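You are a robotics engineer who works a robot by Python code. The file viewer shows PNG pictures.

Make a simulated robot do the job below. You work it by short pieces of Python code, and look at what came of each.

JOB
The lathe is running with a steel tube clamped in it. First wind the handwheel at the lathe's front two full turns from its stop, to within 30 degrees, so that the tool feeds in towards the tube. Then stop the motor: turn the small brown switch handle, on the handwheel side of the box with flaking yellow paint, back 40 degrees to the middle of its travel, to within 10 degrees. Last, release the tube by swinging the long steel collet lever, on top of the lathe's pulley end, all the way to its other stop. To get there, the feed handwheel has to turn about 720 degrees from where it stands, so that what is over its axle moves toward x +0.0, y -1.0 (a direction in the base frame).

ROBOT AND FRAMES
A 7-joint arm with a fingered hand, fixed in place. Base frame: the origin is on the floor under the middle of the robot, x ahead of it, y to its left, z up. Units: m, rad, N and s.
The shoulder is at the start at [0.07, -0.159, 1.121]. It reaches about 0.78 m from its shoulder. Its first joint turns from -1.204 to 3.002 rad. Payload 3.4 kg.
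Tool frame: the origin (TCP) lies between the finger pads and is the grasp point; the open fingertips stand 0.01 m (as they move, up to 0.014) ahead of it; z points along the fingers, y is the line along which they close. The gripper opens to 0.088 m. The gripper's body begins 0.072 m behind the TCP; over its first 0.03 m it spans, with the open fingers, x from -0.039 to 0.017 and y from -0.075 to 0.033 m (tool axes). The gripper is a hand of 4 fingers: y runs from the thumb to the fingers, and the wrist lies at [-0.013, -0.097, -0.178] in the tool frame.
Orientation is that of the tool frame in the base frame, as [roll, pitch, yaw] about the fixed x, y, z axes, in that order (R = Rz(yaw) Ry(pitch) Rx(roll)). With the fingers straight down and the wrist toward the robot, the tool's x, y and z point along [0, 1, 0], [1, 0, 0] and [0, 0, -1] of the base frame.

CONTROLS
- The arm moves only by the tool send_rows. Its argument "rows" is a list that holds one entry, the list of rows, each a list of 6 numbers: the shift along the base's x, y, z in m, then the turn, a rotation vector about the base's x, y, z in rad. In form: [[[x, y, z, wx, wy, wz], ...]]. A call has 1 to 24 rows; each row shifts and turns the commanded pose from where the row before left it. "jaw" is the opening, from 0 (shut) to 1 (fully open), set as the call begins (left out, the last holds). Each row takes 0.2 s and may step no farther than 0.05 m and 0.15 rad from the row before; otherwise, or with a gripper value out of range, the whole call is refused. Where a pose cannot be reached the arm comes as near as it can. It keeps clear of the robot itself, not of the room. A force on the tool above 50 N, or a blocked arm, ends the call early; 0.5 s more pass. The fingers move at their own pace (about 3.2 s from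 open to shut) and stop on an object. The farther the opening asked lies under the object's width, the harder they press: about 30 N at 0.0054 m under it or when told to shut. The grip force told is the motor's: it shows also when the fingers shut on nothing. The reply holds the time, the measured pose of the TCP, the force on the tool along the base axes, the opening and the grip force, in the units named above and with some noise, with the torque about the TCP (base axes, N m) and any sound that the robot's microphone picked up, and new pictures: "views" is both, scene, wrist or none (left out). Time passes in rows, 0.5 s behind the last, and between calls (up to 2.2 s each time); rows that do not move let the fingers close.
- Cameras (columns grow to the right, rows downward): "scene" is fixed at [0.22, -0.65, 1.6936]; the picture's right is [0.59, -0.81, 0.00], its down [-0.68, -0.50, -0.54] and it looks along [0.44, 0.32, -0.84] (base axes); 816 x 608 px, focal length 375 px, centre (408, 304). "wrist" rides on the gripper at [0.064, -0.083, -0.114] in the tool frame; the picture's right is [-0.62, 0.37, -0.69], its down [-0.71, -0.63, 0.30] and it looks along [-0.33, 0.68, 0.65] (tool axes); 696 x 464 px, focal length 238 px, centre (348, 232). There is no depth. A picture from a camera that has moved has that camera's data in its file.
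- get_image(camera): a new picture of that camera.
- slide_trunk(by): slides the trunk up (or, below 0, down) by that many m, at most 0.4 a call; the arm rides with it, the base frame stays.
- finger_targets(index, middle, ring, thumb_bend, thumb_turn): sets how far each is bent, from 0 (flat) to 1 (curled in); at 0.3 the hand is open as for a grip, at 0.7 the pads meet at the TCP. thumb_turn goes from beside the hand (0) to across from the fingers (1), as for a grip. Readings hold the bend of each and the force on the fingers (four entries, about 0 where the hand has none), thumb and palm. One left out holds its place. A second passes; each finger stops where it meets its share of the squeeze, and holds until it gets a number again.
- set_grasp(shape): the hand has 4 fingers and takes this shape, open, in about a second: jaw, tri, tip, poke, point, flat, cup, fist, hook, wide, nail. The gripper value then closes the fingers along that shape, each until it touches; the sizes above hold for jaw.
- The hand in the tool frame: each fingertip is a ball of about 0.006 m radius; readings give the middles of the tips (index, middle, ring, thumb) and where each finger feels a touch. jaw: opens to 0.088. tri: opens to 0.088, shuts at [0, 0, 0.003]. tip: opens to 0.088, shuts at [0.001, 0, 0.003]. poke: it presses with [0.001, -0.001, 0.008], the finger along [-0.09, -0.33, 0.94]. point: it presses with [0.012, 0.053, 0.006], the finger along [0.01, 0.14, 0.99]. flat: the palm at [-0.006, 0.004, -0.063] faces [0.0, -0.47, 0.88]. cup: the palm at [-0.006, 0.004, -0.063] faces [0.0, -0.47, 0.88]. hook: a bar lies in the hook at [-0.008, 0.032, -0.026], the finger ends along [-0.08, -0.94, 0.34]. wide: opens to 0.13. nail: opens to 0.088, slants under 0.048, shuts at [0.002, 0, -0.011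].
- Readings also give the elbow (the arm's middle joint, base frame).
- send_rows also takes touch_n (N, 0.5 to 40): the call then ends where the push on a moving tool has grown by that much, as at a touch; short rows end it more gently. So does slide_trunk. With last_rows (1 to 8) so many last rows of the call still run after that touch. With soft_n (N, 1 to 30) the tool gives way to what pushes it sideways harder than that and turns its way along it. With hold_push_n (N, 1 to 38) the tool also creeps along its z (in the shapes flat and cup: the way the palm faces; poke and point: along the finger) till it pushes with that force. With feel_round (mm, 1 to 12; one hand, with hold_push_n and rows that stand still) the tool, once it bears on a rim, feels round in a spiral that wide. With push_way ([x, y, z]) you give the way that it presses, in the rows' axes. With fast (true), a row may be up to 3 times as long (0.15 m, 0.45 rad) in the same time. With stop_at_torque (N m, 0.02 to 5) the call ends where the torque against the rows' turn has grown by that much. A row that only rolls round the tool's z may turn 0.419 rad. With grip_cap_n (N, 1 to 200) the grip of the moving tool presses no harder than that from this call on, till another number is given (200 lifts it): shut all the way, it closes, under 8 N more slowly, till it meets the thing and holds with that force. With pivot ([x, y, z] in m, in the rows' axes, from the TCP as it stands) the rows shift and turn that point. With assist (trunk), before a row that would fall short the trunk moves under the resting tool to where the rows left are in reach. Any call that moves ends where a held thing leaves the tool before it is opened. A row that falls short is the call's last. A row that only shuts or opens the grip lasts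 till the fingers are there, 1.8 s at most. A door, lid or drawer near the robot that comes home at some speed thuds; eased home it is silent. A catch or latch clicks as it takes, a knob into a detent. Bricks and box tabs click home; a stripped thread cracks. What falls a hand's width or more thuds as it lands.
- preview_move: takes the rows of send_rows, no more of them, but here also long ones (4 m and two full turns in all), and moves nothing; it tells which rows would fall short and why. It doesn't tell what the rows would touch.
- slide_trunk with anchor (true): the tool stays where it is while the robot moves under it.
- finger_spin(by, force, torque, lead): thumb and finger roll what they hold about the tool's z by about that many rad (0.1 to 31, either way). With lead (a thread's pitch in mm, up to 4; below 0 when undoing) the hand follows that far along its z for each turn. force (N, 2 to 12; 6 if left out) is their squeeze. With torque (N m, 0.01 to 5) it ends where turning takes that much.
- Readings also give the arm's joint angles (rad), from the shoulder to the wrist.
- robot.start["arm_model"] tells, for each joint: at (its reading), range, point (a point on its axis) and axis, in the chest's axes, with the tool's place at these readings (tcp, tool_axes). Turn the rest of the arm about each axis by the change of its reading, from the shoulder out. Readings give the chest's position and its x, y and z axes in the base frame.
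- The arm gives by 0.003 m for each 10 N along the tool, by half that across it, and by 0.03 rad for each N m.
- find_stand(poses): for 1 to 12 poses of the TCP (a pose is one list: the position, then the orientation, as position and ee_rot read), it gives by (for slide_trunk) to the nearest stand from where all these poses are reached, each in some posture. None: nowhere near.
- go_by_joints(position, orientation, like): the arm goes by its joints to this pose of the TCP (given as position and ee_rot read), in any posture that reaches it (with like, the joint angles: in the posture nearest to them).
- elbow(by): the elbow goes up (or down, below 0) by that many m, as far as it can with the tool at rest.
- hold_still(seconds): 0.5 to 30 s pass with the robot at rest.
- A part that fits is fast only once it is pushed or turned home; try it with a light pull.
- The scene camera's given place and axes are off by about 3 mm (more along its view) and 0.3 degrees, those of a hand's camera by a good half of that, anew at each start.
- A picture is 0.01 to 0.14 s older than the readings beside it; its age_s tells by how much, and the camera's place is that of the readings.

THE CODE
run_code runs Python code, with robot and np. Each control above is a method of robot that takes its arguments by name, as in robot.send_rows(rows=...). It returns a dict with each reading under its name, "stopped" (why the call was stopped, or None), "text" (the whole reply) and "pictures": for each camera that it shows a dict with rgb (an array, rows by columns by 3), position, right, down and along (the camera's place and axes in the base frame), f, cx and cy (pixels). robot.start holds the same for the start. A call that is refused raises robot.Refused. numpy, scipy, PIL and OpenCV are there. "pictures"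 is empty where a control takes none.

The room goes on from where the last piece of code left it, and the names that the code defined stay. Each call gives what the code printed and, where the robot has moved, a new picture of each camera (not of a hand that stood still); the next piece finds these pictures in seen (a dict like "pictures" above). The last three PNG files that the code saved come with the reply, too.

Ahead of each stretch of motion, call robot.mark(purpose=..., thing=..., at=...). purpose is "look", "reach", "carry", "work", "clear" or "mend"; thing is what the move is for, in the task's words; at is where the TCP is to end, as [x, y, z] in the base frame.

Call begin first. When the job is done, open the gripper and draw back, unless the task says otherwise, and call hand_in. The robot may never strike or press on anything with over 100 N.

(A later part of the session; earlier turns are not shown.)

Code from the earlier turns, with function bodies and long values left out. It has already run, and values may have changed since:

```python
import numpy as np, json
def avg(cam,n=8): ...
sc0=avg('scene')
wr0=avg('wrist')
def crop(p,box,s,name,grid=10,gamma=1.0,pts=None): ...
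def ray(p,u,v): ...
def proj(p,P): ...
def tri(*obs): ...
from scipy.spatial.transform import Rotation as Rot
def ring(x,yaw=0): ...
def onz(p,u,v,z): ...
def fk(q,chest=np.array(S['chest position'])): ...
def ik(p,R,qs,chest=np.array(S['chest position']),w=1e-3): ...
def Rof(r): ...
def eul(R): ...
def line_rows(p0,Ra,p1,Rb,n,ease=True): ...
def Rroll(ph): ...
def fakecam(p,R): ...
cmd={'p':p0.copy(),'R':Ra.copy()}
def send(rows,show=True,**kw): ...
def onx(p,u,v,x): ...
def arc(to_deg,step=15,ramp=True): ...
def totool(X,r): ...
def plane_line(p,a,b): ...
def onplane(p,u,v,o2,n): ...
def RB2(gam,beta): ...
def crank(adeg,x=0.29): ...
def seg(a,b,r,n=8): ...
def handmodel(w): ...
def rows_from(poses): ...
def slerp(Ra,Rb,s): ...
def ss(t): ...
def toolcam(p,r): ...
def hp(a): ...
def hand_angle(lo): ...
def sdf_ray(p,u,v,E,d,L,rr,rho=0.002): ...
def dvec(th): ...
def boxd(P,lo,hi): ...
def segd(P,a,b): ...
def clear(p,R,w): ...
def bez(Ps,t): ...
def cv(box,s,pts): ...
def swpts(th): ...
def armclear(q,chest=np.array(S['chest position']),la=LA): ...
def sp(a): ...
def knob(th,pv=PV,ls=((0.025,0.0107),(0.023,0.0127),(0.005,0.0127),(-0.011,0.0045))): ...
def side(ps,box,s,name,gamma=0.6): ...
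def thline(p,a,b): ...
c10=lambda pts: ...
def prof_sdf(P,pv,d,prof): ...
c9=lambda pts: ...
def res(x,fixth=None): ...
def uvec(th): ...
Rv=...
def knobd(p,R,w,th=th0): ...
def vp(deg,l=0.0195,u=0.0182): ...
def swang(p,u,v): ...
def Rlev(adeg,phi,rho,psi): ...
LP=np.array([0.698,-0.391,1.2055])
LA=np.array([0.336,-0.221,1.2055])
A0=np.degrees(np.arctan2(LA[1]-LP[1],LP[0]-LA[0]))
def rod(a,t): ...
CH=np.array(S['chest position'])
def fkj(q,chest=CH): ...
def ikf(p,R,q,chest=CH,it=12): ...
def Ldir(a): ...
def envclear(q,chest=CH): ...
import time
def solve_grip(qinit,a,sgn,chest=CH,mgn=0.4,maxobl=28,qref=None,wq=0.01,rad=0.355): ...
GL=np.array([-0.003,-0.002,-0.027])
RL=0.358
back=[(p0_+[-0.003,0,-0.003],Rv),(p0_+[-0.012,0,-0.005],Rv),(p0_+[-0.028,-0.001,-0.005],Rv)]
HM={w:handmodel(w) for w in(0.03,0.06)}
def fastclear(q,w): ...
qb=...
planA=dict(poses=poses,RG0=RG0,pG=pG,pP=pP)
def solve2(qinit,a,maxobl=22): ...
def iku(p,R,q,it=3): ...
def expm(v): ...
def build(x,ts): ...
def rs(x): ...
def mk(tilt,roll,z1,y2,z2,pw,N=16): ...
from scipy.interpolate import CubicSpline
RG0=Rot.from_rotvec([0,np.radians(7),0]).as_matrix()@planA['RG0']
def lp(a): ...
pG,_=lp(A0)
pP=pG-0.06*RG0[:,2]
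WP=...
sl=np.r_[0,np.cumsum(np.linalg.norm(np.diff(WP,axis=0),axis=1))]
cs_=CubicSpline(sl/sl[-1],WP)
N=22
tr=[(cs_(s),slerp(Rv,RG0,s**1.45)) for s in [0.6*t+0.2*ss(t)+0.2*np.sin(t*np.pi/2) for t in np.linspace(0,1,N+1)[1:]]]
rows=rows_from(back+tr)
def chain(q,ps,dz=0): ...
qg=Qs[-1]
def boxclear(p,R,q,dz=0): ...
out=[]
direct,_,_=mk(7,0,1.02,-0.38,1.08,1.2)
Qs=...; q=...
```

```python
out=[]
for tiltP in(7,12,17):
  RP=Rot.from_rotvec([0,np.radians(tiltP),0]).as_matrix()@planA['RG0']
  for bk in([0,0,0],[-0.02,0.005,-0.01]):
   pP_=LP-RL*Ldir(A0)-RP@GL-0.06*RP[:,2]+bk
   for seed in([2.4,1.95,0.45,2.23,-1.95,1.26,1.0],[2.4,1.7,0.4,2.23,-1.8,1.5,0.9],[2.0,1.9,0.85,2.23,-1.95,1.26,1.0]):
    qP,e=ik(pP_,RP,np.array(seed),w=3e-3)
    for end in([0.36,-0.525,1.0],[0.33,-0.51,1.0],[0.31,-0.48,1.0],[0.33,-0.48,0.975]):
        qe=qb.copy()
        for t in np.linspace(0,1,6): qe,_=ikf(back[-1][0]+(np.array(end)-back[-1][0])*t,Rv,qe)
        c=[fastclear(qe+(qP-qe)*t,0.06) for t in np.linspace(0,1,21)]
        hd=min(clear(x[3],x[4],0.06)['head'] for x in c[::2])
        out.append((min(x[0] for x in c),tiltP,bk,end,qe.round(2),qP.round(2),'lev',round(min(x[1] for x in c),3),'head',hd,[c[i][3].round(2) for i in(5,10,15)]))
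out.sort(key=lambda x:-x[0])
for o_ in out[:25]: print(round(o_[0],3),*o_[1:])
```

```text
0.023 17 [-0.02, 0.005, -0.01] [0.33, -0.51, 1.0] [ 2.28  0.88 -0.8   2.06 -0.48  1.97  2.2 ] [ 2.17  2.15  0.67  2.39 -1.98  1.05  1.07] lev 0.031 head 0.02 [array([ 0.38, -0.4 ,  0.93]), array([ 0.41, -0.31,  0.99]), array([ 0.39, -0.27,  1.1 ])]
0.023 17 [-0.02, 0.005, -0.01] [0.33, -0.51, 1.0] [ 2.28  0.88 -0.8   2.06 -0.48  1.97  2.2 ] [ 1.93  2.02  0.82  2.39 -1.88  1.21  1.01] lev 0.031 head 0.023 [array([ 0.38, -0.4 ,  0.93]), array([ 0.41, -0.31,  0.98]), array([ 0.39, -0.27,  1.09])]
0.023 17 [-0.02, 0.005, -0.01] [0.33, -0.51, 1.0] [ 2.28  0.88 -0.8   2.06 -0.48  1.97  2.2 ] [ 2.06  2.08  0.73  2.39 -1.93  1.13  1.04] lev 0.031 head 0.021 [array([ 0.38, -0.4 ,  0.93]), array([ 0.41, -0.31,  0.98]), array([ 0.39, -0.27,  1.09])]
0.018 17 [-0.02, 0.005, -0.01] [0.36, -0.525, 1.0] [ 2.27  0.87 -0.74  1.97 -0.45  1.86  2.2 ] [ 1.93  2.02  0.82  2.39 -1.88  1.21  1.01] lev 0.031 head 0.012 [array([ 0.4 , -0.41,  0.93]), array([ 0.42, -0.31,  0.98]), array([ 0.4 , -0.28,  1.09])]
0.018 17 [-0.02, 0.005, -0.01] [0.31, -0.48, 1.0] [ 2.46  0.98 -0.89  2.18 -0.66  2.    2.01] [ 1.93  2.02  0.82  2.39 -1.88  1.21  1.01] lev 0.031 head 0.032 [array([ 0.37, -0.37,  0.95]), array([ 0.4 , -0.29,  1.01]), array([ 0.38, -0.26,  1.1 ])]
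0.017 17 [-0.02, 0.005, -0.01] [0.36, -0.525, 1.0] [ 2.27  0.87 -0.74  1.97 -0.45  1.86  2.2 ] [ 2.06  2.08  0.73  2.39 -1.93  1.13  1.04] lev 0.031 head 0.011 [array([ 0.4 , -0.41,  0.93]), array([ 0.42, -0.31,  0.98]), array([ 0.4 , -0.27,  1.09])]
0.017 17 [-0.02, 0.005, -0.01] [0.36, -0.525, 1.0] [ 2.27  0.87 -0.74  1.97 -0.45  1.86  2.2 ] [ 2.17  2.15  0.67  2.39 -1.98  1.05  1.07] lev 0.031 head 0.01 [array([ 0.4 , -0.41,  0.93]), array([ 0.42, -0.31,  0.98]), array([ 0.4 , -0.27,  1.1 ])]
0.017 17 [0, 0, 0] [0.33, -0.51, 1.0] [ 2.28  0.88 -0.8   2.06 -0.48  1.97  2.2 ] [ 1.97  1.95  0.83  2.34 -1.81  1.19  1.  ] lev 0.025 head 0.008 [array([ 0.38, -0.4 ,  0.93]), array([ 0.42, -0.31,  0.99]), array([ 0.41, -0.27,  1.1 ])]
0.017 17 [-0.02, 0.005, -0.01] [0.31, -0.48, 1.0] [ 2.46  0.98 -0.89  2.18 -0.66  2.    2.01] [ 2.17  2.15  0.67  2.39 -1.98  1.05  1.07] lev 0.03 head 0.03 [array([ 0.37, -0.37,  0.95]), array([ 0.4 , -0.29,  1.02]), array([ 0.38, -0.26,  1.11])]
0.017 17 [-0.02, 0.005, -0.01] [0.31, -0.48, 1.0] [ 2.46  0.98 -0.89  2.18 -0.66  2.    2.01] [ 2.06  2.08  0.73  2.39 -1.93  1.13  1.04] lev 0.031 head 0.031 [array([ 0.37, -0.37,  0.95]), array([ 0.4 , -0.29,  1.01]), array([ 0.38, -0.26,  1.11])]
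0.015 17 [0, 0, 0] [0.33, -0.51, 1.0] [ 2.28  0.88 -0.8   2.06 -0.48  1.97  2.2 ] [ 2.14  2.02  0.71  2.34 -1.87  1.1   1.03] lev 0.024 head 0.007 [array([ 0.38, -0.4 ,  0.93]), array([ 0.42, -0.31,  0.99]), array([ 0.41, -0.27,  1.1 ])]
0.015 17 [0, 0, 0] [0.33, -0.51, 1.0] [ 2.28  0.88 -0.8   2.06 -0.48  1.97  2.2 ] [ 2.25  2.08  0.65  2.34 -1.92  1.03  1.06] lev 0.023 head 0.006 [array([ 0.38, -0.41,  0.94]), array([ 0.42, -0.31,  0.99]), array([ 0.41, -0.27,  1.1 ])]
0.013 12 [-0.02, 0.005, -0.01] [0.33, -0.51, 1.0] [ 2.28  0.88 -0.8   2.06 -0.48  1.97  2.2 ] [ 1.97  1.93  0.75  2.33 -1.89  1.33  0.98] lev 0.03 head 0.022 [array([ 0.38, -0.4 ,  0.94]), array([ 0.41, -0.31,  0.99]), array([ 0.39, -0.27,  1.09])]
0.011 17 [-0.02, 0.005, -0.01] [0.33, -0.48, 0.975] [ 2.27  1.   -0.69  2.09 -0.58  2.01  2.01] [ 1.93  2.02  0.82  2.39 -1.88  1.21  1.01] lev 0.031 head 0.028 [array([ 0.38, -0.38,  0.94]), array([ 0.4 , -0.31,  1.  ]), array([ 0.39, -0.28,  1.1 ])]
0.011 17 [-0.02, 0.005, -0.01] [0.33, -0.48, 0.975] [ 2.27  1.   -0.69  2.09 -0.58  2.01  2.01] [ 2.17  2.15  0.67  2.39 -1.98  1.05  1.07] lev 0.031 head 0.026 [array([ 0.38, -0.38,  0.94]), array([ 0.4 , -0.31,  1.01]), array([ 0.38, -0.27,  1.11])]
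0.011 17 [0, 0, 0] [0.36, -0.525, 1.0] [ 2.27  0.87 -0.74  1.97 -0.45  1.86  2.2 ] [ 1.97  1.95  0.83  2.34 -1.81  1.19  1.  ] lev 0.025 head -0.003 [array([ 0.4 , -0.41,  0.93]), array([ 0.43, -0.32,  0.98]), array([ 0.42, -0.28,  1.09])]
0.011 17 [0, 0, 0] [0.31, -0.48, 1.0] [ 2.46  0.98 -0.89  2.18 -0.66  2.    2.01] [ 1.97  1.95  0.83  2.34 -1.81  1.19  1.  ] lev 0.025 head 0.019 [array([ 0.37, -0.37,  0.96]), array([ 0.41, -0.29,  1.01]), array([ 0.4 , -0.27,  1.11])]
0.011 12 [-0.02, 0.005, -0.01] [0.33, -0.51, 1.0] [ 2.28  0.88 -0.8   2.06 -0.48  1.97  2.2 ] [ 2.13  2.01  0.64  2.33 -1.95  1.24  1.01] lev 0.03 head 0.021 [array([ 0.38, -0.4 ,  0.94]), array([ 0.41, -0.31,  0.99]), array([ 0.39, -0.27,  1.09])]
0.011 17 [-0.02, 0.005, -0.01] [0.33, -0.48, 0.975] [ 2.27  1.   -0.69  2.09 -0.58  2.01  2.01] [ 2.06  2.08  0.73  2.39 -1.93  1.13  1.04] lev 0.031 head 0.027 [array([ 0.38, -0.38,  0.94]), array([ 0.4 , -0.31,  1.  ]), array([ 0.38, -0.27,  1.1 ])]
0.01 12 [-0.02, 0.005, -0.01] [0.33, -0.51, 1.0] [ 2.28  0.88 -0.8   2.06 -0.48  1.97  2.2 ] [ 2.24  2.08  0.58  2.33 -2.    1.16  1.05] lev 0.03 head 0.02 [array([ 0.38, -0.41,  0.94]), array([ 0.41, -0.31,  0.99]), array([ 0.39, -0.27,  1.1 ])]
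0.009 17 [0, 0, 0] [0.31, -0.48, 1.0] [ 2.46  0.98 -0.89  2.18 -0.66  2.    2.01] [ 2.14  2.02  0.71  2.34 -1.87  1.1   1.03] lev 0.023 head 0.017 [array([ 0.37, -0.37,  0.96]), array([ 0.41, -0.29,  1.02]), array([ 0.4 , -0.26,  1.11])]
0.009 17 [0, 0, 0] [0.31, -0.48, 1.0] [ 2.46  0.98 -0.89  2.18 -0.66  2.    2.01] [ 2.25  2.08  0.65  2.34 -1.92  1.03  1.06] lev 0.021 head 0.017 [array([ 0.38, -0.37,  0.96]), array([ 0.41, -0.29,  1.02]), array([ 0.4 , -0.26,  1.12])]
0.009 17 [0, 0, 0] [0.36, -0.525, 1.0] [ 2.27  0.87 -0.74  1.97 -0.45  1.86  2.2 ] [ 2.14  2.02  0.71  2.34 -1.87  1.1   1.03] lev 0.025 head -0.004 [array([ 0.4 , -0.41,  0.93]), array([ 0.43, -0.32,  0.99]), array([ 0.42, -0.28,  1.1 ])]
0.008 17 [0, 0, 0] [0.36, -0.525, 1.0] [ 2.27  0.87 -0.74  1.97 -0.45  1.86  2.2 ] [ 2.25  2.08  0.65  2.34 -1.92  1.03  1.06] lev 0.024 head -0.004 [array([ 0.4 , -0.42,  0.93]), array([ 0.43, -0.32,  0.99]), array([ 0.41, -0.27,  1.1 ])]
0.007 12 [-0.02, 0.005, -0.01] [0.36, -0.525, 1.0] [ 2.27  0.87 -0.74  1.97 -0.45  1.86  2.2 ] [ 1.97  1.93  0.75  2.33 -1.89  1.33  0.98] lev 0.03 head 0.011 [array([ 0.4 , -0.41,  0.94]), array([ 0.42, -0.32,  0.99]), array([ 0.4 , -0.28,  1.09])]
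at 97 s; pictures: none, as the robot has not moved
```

```python
robot.mark(purpose='clear',thing='small brown switch handle',at=back[-1][0].tolist())
r=send(rows_from(back),show=False);print(r['stopped'],r['position'],r['ft_force'],r.get('heard'))
wr14=robot.get_image(camera='wrist')['pictures']['wrist']
N=20
tr=[(cs_(s),slerp(Rv,RG0,s**1.45)) for s in [0.6*t+0.2*ss(t)+0.2*np.sin(t*np.pi/2) for t in np.linspace(0,1,N+1)[1:]]]
pv=robot.preview_move(rows=[rows_from(tr)])['text'];print(pv)
if r['stopped'] is None and pv.startswith('every'):
    robot.mark(purpose='reach',thing='long steel collet lever',at=pG.tolist())
    r=send(rows_from(tr),jaw=0.68)
r15=r
wr15=avg('wrist',2); sc15=avg('scene',2)
crop(wr14,(220,210,380,350),6,'a.png',gamma=0.55,grid=10,pts=swpts(np.radians(92)))
lpts=[LP-x*Ldir(A0) for x in np.arange(0,0.401,0.02)]
crop(wr15,(0,0,696,464),2,'b.png',gamma=0.8,grid=50,pts=[x for x in lpts if (x-wr15['position'])@wr15['along']>0.02])
```

```text
stopped in row 3: the held thing left the tool; the commanded pose is now the measured one [0.4056, -0.5226, 1.0118] [-0.6, -0.2, -0.5] None
every row is in reach
fingertips at the last pose, as now bent (base frame): [[0.36, -0.265, 1.194], [0.361, -0.272, 1.161], [0.371, -0.275, 1.152], [0.361, -0.255, 1.183]]
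at 98 s; pictures: scene, wrist, a.png, b.png
```

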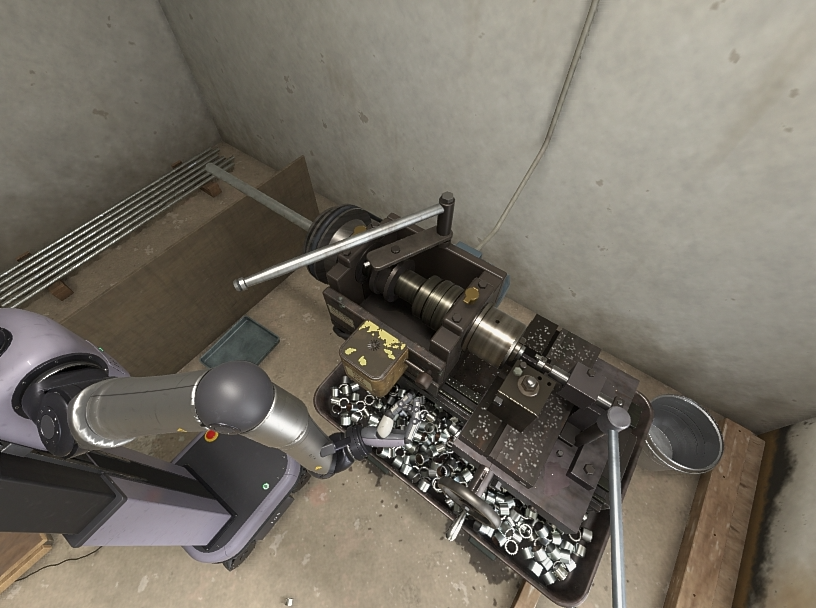

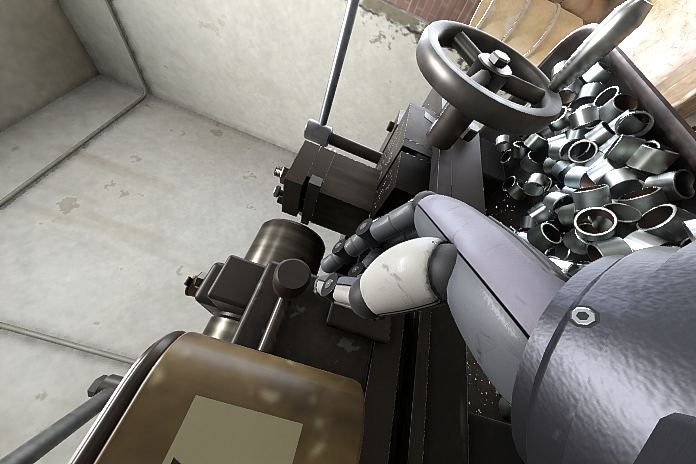

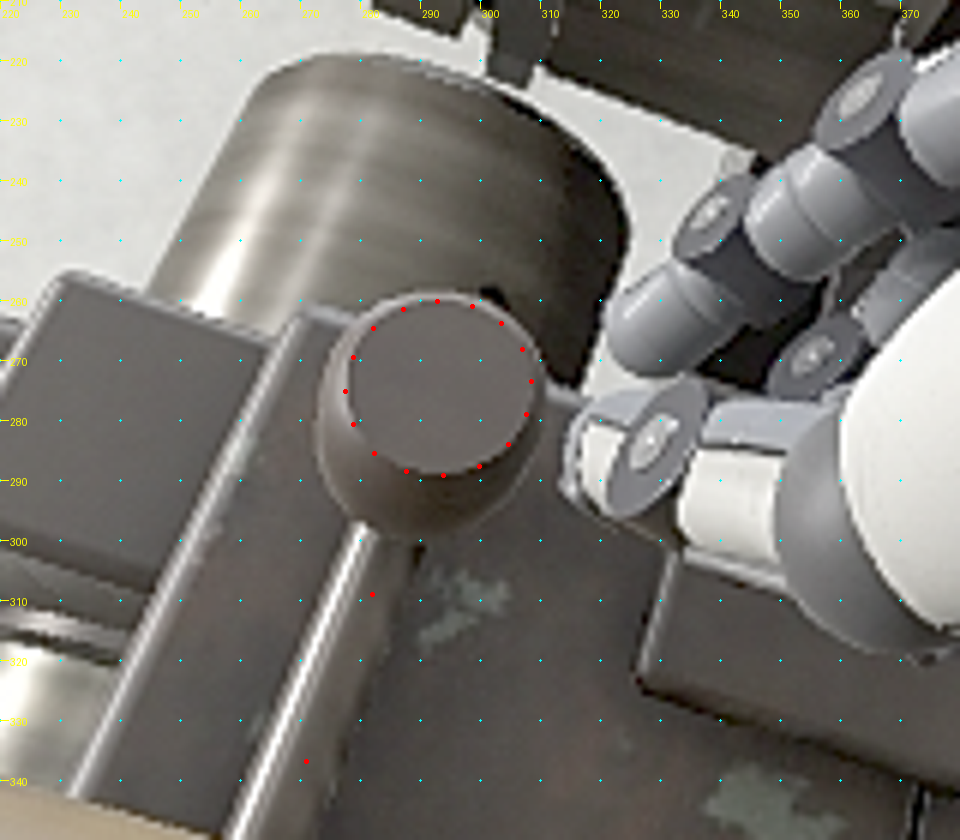

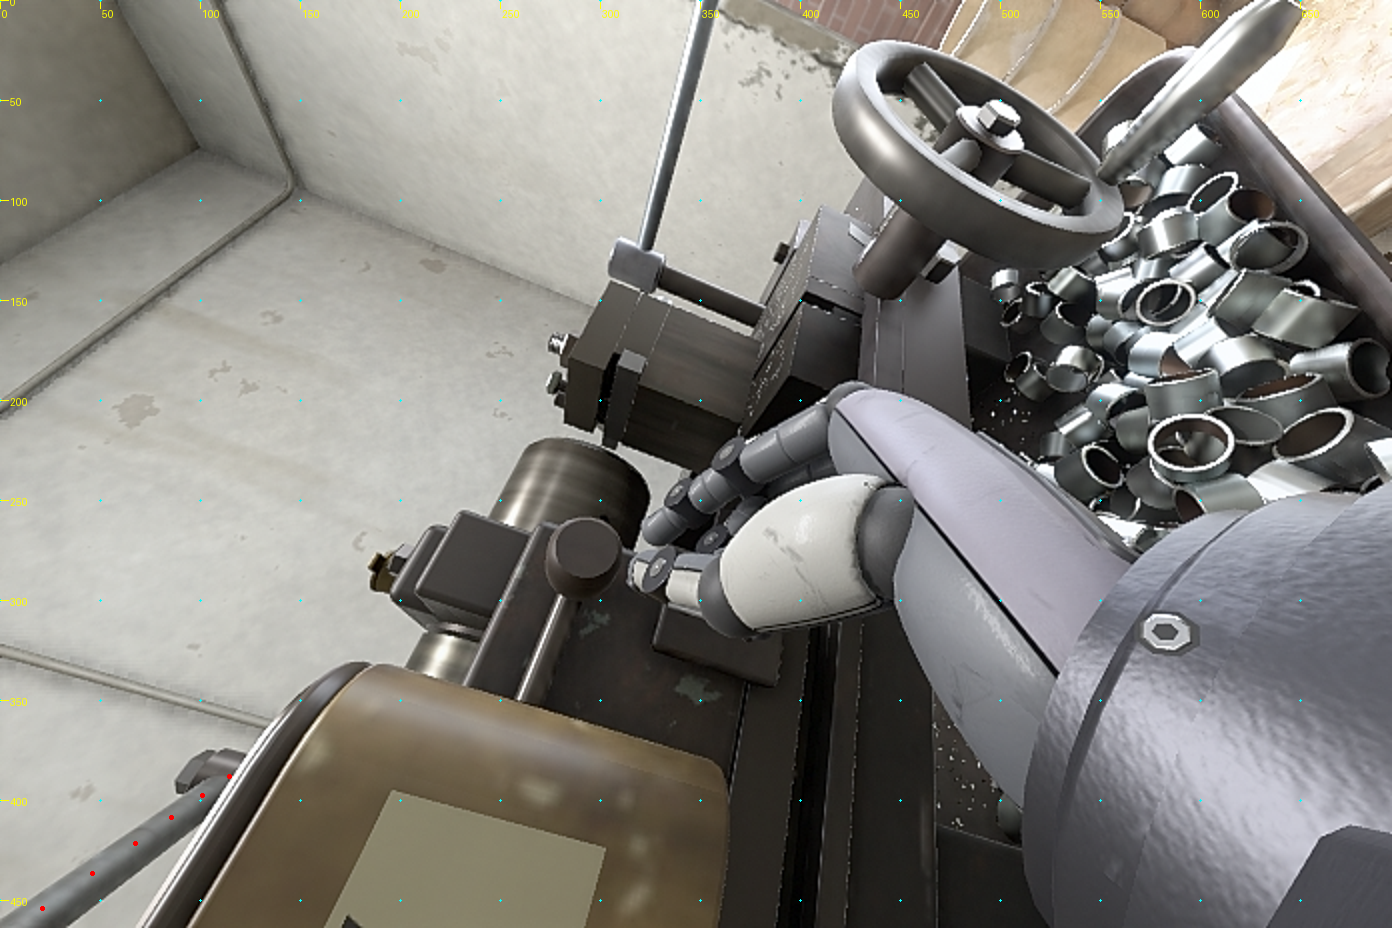

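```python
ws=[robot.get_image(camera='wrist')['pictures']['wrist'] for _ in range(3)]
side([wr14]+ws,(235,205,335,285),3,'c.png')
robot.mark(purpose='reach',thing='long steel collet lever',at=pG.tolist())
r=send(rows_from(tr),jaw=0.68);r15=r
wr15=avg('wrist',2); sc15=avg('scene',2)
crop(wr15,(0,0,696,464),2,'b.png',gamma=0.8,grid=50,pts=[x for x in lpts if (x-wr15['position'])@wr15['along']>0.02])
print(robot.preview_move(rows=[rows_from([(0.5*(pG+pP),RG0)]+[lp(a) for a in(A0,20,15,10,5,0,-5,-15,-25)])])['text'])
```

```text
t: 102.2
position: [0.3637, -0.2627, 1.1866]
ee_rot: [0.82, -0.335, 3.018]
ft_force: [-0.6, -0.4, -1.2]
torque: [-0.02, -0.02, 0.03]
grip_width: 0.0611
gripper_force: 0.0
shape: jaw
bend: [0.43, 0.43, 0.43, 0.42, 0.99]
finger forces: [0.0, 0.0, 0.0, 0.0, 0.0, 0.0]
fingertips: [[0.0049, 0.0362, 0.0034], [-0.0091, 0.0354, 0.0031], [-0.0232, 0.0355, -0.0007], [-0.0001, -0.0364, 0.0029]]
joint angles: [2.173, 1.792, 0.597, 2.211, -1.852, 1.422, 0.96]
elbow: [0.0458, -0.4343, 1.0782]
joints allow a turn about the tool's z of: [1.571, -2.443]
trunk travel left (down, up): [-0.743, 0.097]
chest position: [-0.0001, -0.0027, 1.1207]
chest axes: [[1.0, 0.0, 0.0001], [0.0, 1.0, 0.0018], [-0.0001, -0.0018, 1.0]]
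cmd [ 0.3611 -0.2629  1.1866]
every row is in reach
fingertips at the last pose, as now bent (base frame): [[0.386, -0.546, 1.252], [0.399, -0.546, 1.247], [0.411, -0.548, 1.239], [0.37, -0.497, 1.201]]
at 102 s; pictures: scene, wrist, c.png, b.png
```

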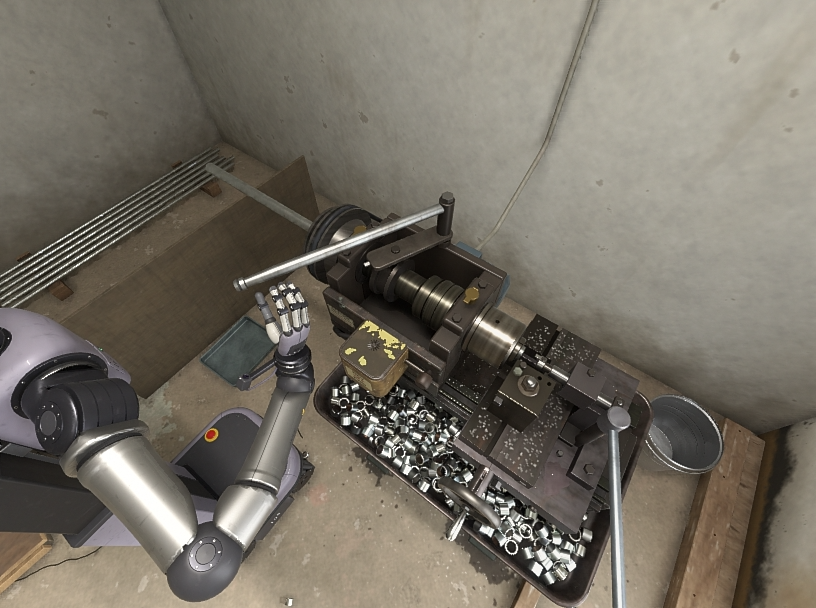

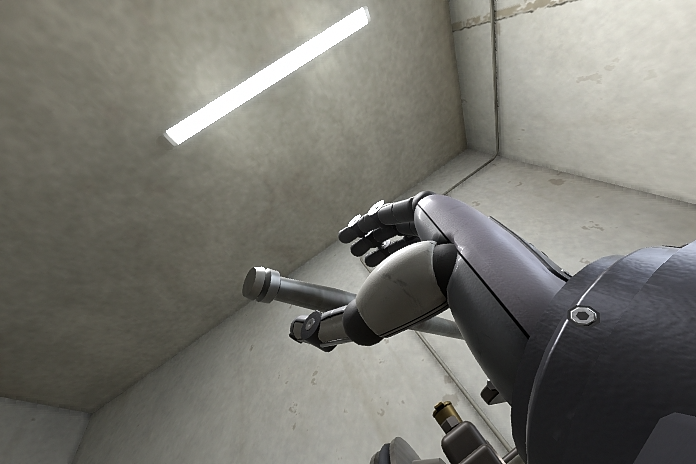

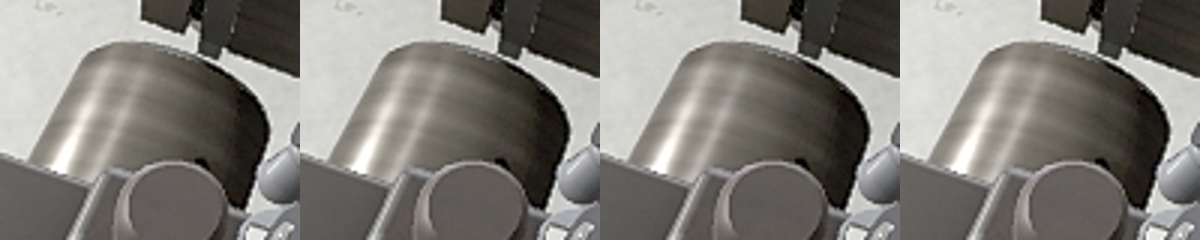

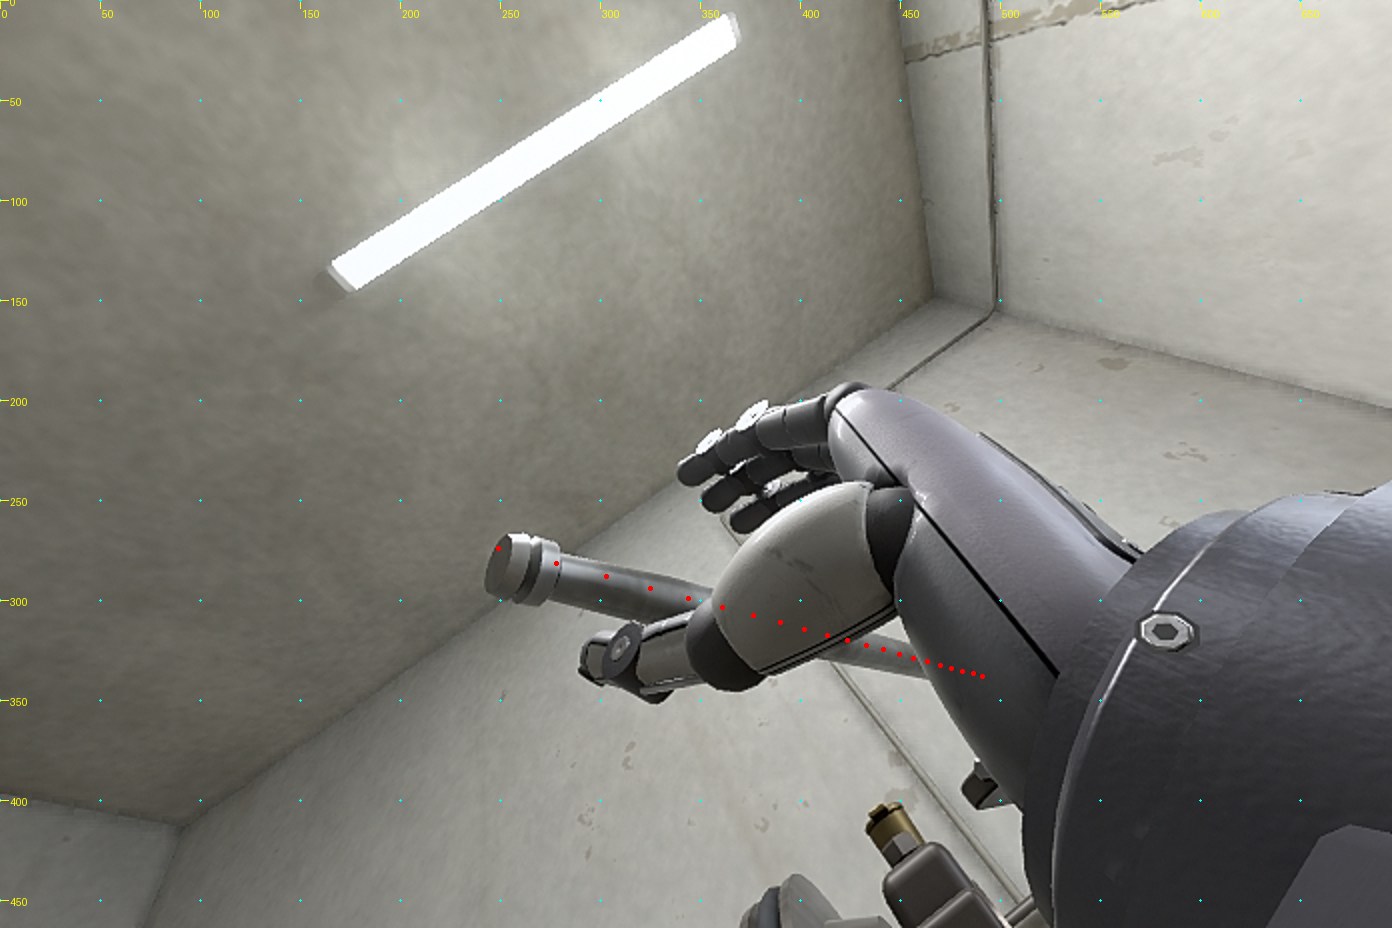

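```python
T,e=tri((sc0,235.5,285.8),(wr0,167.5,173),(wr15,249.5,282.5));print(T,e)
T2,e=tri((sc0,235.5,285.8),(wr15,249.5,282.5));print(T2,e)
Pp,e=tri((sc0,447.5,195.7),(wr0,365.4,157.4),(wr14,95,386));print(Pp,e)
LP=np.array([0.698,-0.3905,T2[2]]);A0=np.degrees(np.arctan2(T2[1]-LP[1],LP[0]-T2[0]));print(A0,np.linalg.norm(T2-LP))
RL=0.352
pG,_=lp(A0);print(pG)
assert abs(T2[2]-1.2)<0.008
robot.mark(purpose='reach',thing='long steel collet lever',at=pG.tolist())
r=send(line_rows(cmd['p'],cmd['R'],pG,RG0,5),jaw=0.58,show=False);print(r['stopped'],r['position'],r['ft_force'],r['finger forces'])
if r['stopped'] is None and np.linalg.norm(r['ft_force'])<3:
    r=send([[0]*6],jaw=0.0,grip_cap_n=30)
r16=r
wr16=avg('wrist',2); sc16=avg('scene',2)
crop(wr16,(230,160,500,380),4,'a.png',gamma=0.6,grid=20)
crop(sc16,(210,230,340,340),8,'b.png',gamma=0.7)
```

```text
[ 0.3384 -0.2182  1.2021] [array([0.1, 0.9]), array([ 0.6, -1.2]), array([-0.7, -0.2])]
[ 0.3394 -0.2178  1.2032] [array([0.1, 0. ]), array([-0.3, -0.1])]
[ 0.6934 -0.3895  1.2247] [array([-0.9,  1.6]), array([ 1.2, -1. ]), array([ 1.2, -0.1])]
25.71310931712794 0.3980439352449839
[ 0.3868 -0.22    1.2229]
None [0.3867, -0.2207, 1.2225] [0.3, -0.6, -0.4] [0.0, 0.0, 0.0, 0.0, 0.0, 0.0]
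t: 106.1
position: [0.387, -0.2182, 1.223]
ee_rot: [0.819, -0.332, 3.01]
ft_force: [-0.5, 4.8, 0.5]
mean force: [-0.13, 0.68, 0.07]
torque: [0.02, -0.21, -0.33]
grip_width: 0.001
gripper_force: 30.2
shape: jaw
bend: [0.73, 0.71, 0.71, 0.69, 1.0]
finger forces: [0.0, 0.1, 9.8, 0.0, 14.7, 0.0]
fingertips: [[0.0053, -0.0043, 0.0015], [-0.0072, 0.0029, 0.0008], [-0.0228, 0.0037, -0.0014], [-0.002, -0.001, -0.0011]]
touch: [-, -, [-0.0277, 0.0216, -0.0343], [0.0011, -0.0117, -0.0293]]
joint angles: [2.241, 1.574, 0.588, 2.262, -1.649, 1.457, 0.761]
elbow: [0.0969, -0.4372, 1.1092]
joints allow a turn about the tool's z of: [0.698, -2.443]
trunk travel left (down, up): [-0.743, 0.097]
chest position: [0.001, -0.0011, 1.1218]
chest axes: [[1.0, 0.0001, -0.0002], [-0.0001, 1.0, 0.0004], [0.0002, -0.0004, 1.0]]
cmd [ 0.3868 -0.22    1.2229]
at 106 s; pictures: scene, wrist, a.png, b.png
```

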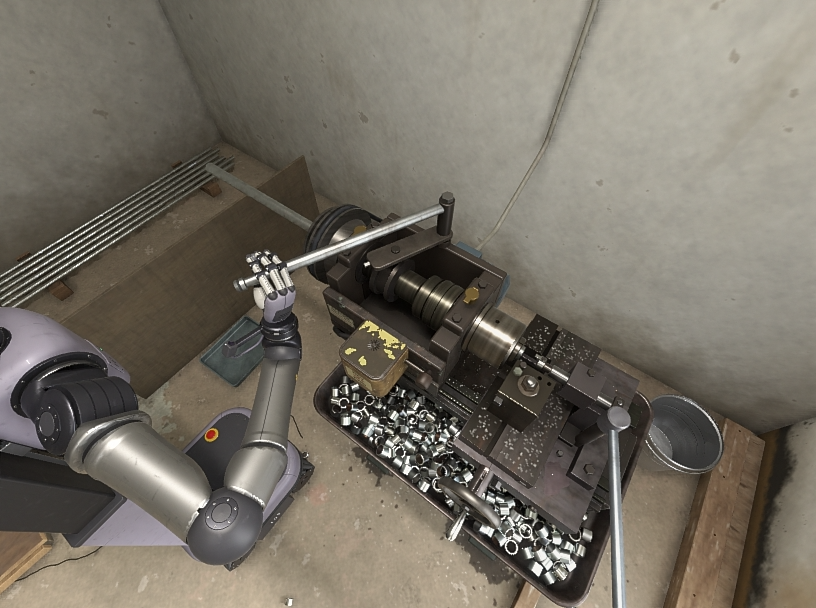

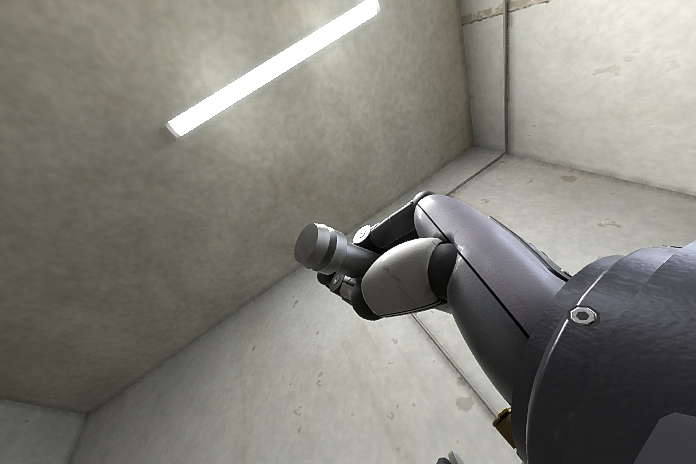

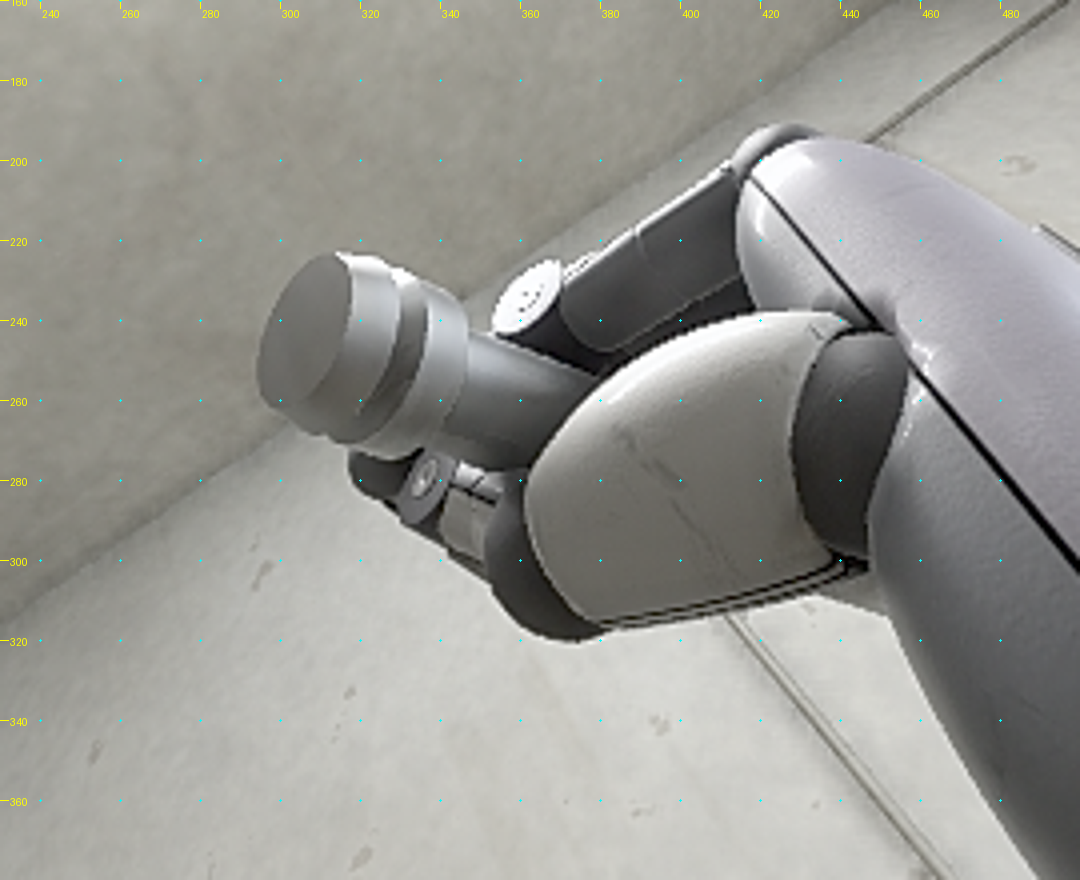

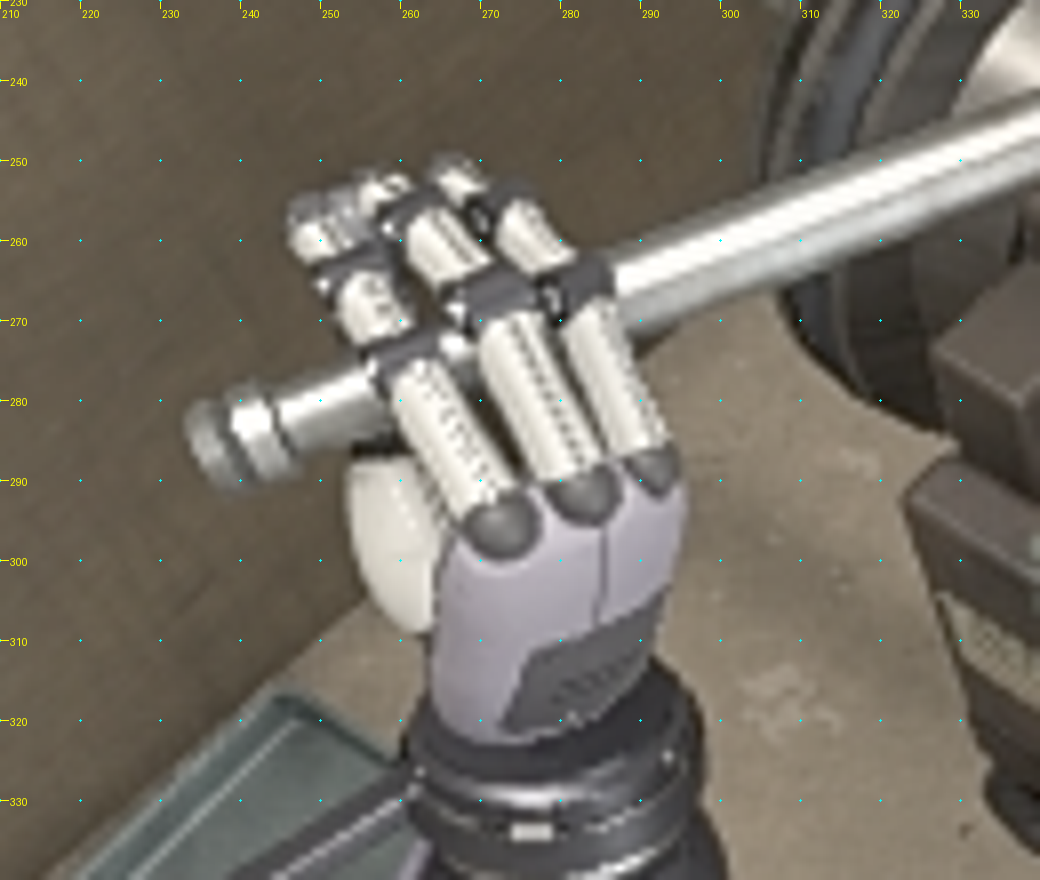

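```python
def levstate(r):
    g=np.array(r['position'])+Rof(r)@GL;a=np.degrees(np.arctan2(g[1]-LP[1],LP[0]-g[0]));t=np.array([-np.sin(np.radians(a)),-np.cos(np.radians(a)),0])
    return 'hand angle %.1f  resist %.1f N'%(a,-np.array(r['ft_force'])@t),a
robot.mark(purpose='work',thing='long steel collet lever, to its other stop',at=lp(0)[0].tolist())
r=send(rows_from([lp(a) for a in np.linspace(A0,4,13)[1:]]),touch_n=24);print(levstate(r))
wr17=avg('wrist',2); sc17=avg('scene',2)
crop(sc17,(220,180,500,420),4,'b.png',gamma=0.7,grid=20)
```

```text
t: 111.9
position: [0.3542, -0.3476, 1.2234]
ee_rot: [0.828, -0.379, 3.022]
ft_force: [0.8, 2.4, 3.7]
torque: [-0.02, -0.03, 0.01]
grip_width: 0.0
gripper_force: 29.7
shape: jaw
bend: [0.74, 0.71, 0.72, 0.74, 1.0]
finger forces: [3.5, 0.0, 2.3, 0.0, 4.6, 0.0]
fingertips: [[0.0041, -0.0071, -0.0007], [-0.0059, 0.0043, 0.0023], [-0.0232, 0.0, -0.0018], [-0.0007, 0.0018, -0.0023]]
touch: [[0.0054, 0.0047, -0.0326], -, [-0.0273, 0.0142, -0.0223], [-0.0005, -0.0099, -0.0304]]
joint angles: [2.154, 2.025, 0.895, 2.089, -1.937, 1.157, 1.354]
elbow: [-0.0068, -0.4219, 1.0468]
joints allow a turn about the tool's z of: [1.396, -2.443]
trunk travel left (down, up): [-0.743, 0.097]
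chest position: [-0.0009, -0.0006, 1.12]
chest axes: [[1.0, 0.0, 0.0004], [0.0, 1.0, 0.0007], [-0.0004, -0.0007, 1.0]]
cmd [ 0.3537 -0.3481  1.2226]
('hand angle 4.1  resist 2.5 N', np.float64(4.085744331554858))
at 112 s; pictures: scene, wrist, b.png
```

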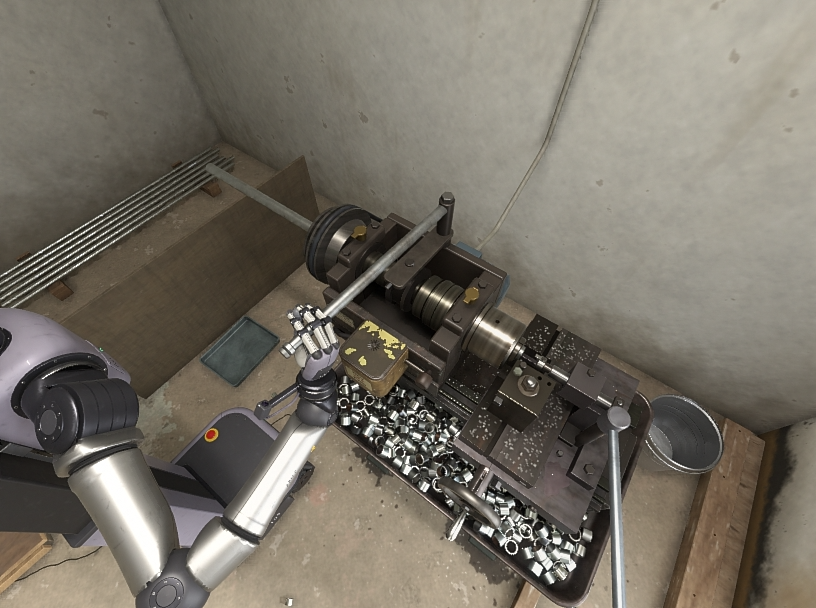

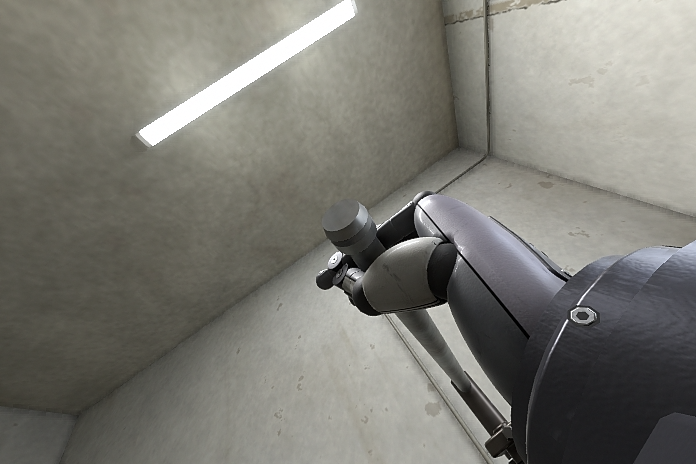

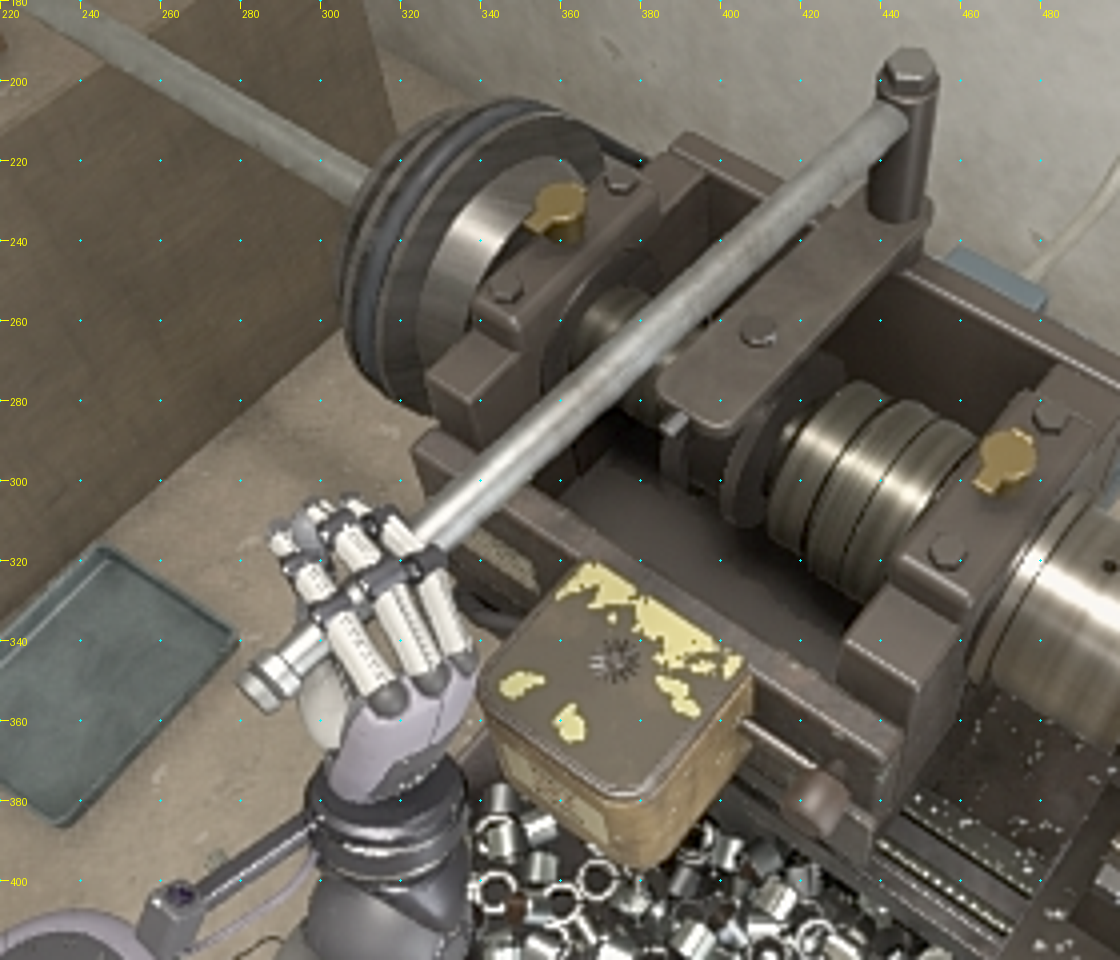

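```python
robot.mark(purpose='work',thing='long steel collet lever, to its other stop',at=lp(-1)[0].tolist())
r=send(rows_from([lp(a) for a in np.linspace(4,-12,21)[1:]]),touch_n=11);print(levstate(r));r18=r
wr18=avg('wrist',2); sc18=avg('scene',2)
crop(sc18,(220,180,500,420),4,'b.png',gamma=0.7,grid=20)
print('box clearance',boxclear(np.array(r['position']),Rof(r),np.array(r['joint angles'])))
```

```text
t: 113.5
position: [0.3541, -0.3564, 1.2246]
ee_rot: [0.826, -0.382, 3.029]
ft_force: [-0.9, 6.7, 0.5]
torque: [0.12, 0.02, -0.08]
grip_width: 0.0
gripper_force: 30.6
shape: jaw
bend: [0.74, 0.71, 0.73, 0.73, 1.0]
finger forces: [2.2, 0.0, 1.5, 0.0, 8.5, 0.0]
fingertips: [[0.0044, -0.0082, -0.0015], [-0.0059, 0.0043, 0.0023], [-0.0233, -0.0015, -0.0017], [-0.0013, 0.0032, -0.0024]]
touch: [[0.0057, 0.0035, -0.0328], -, [-0.0266, 0.0121, -0.0207], [0.0006, -0.0095, -0.0313]]
joint angles: [2.145, 2.021, 0.911, 2.053, -1.944, 1.168, 1.403]
elbow: [-0.0062, -0.4225, 1.0503]
joints allow a turn about the tool's z of: [1.222, -1.396]
trunk travel left (down, up): [-0.743, 0.097]
chest position: [-0.0001, -0.0009, 1.1204]
chest axes: [[1.0, -0.0003, 0.0007], [0.0003, 1.0, -0.0001], [-0.0007, 0.0001, 1.0]]
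stopped in row 6: the force on the tool changed by as much as was asked; the commanded pose now lies on the row's line, as far along as the tool got
cmd [ 0.3541 -0.3564  1.2246]
('hand angle 2.7  resist 6.7 N', np.float64(2.652073367917437))
box clearance 0.03651310295690933
at 114 s; pictures: scene, wrist, b.png
```

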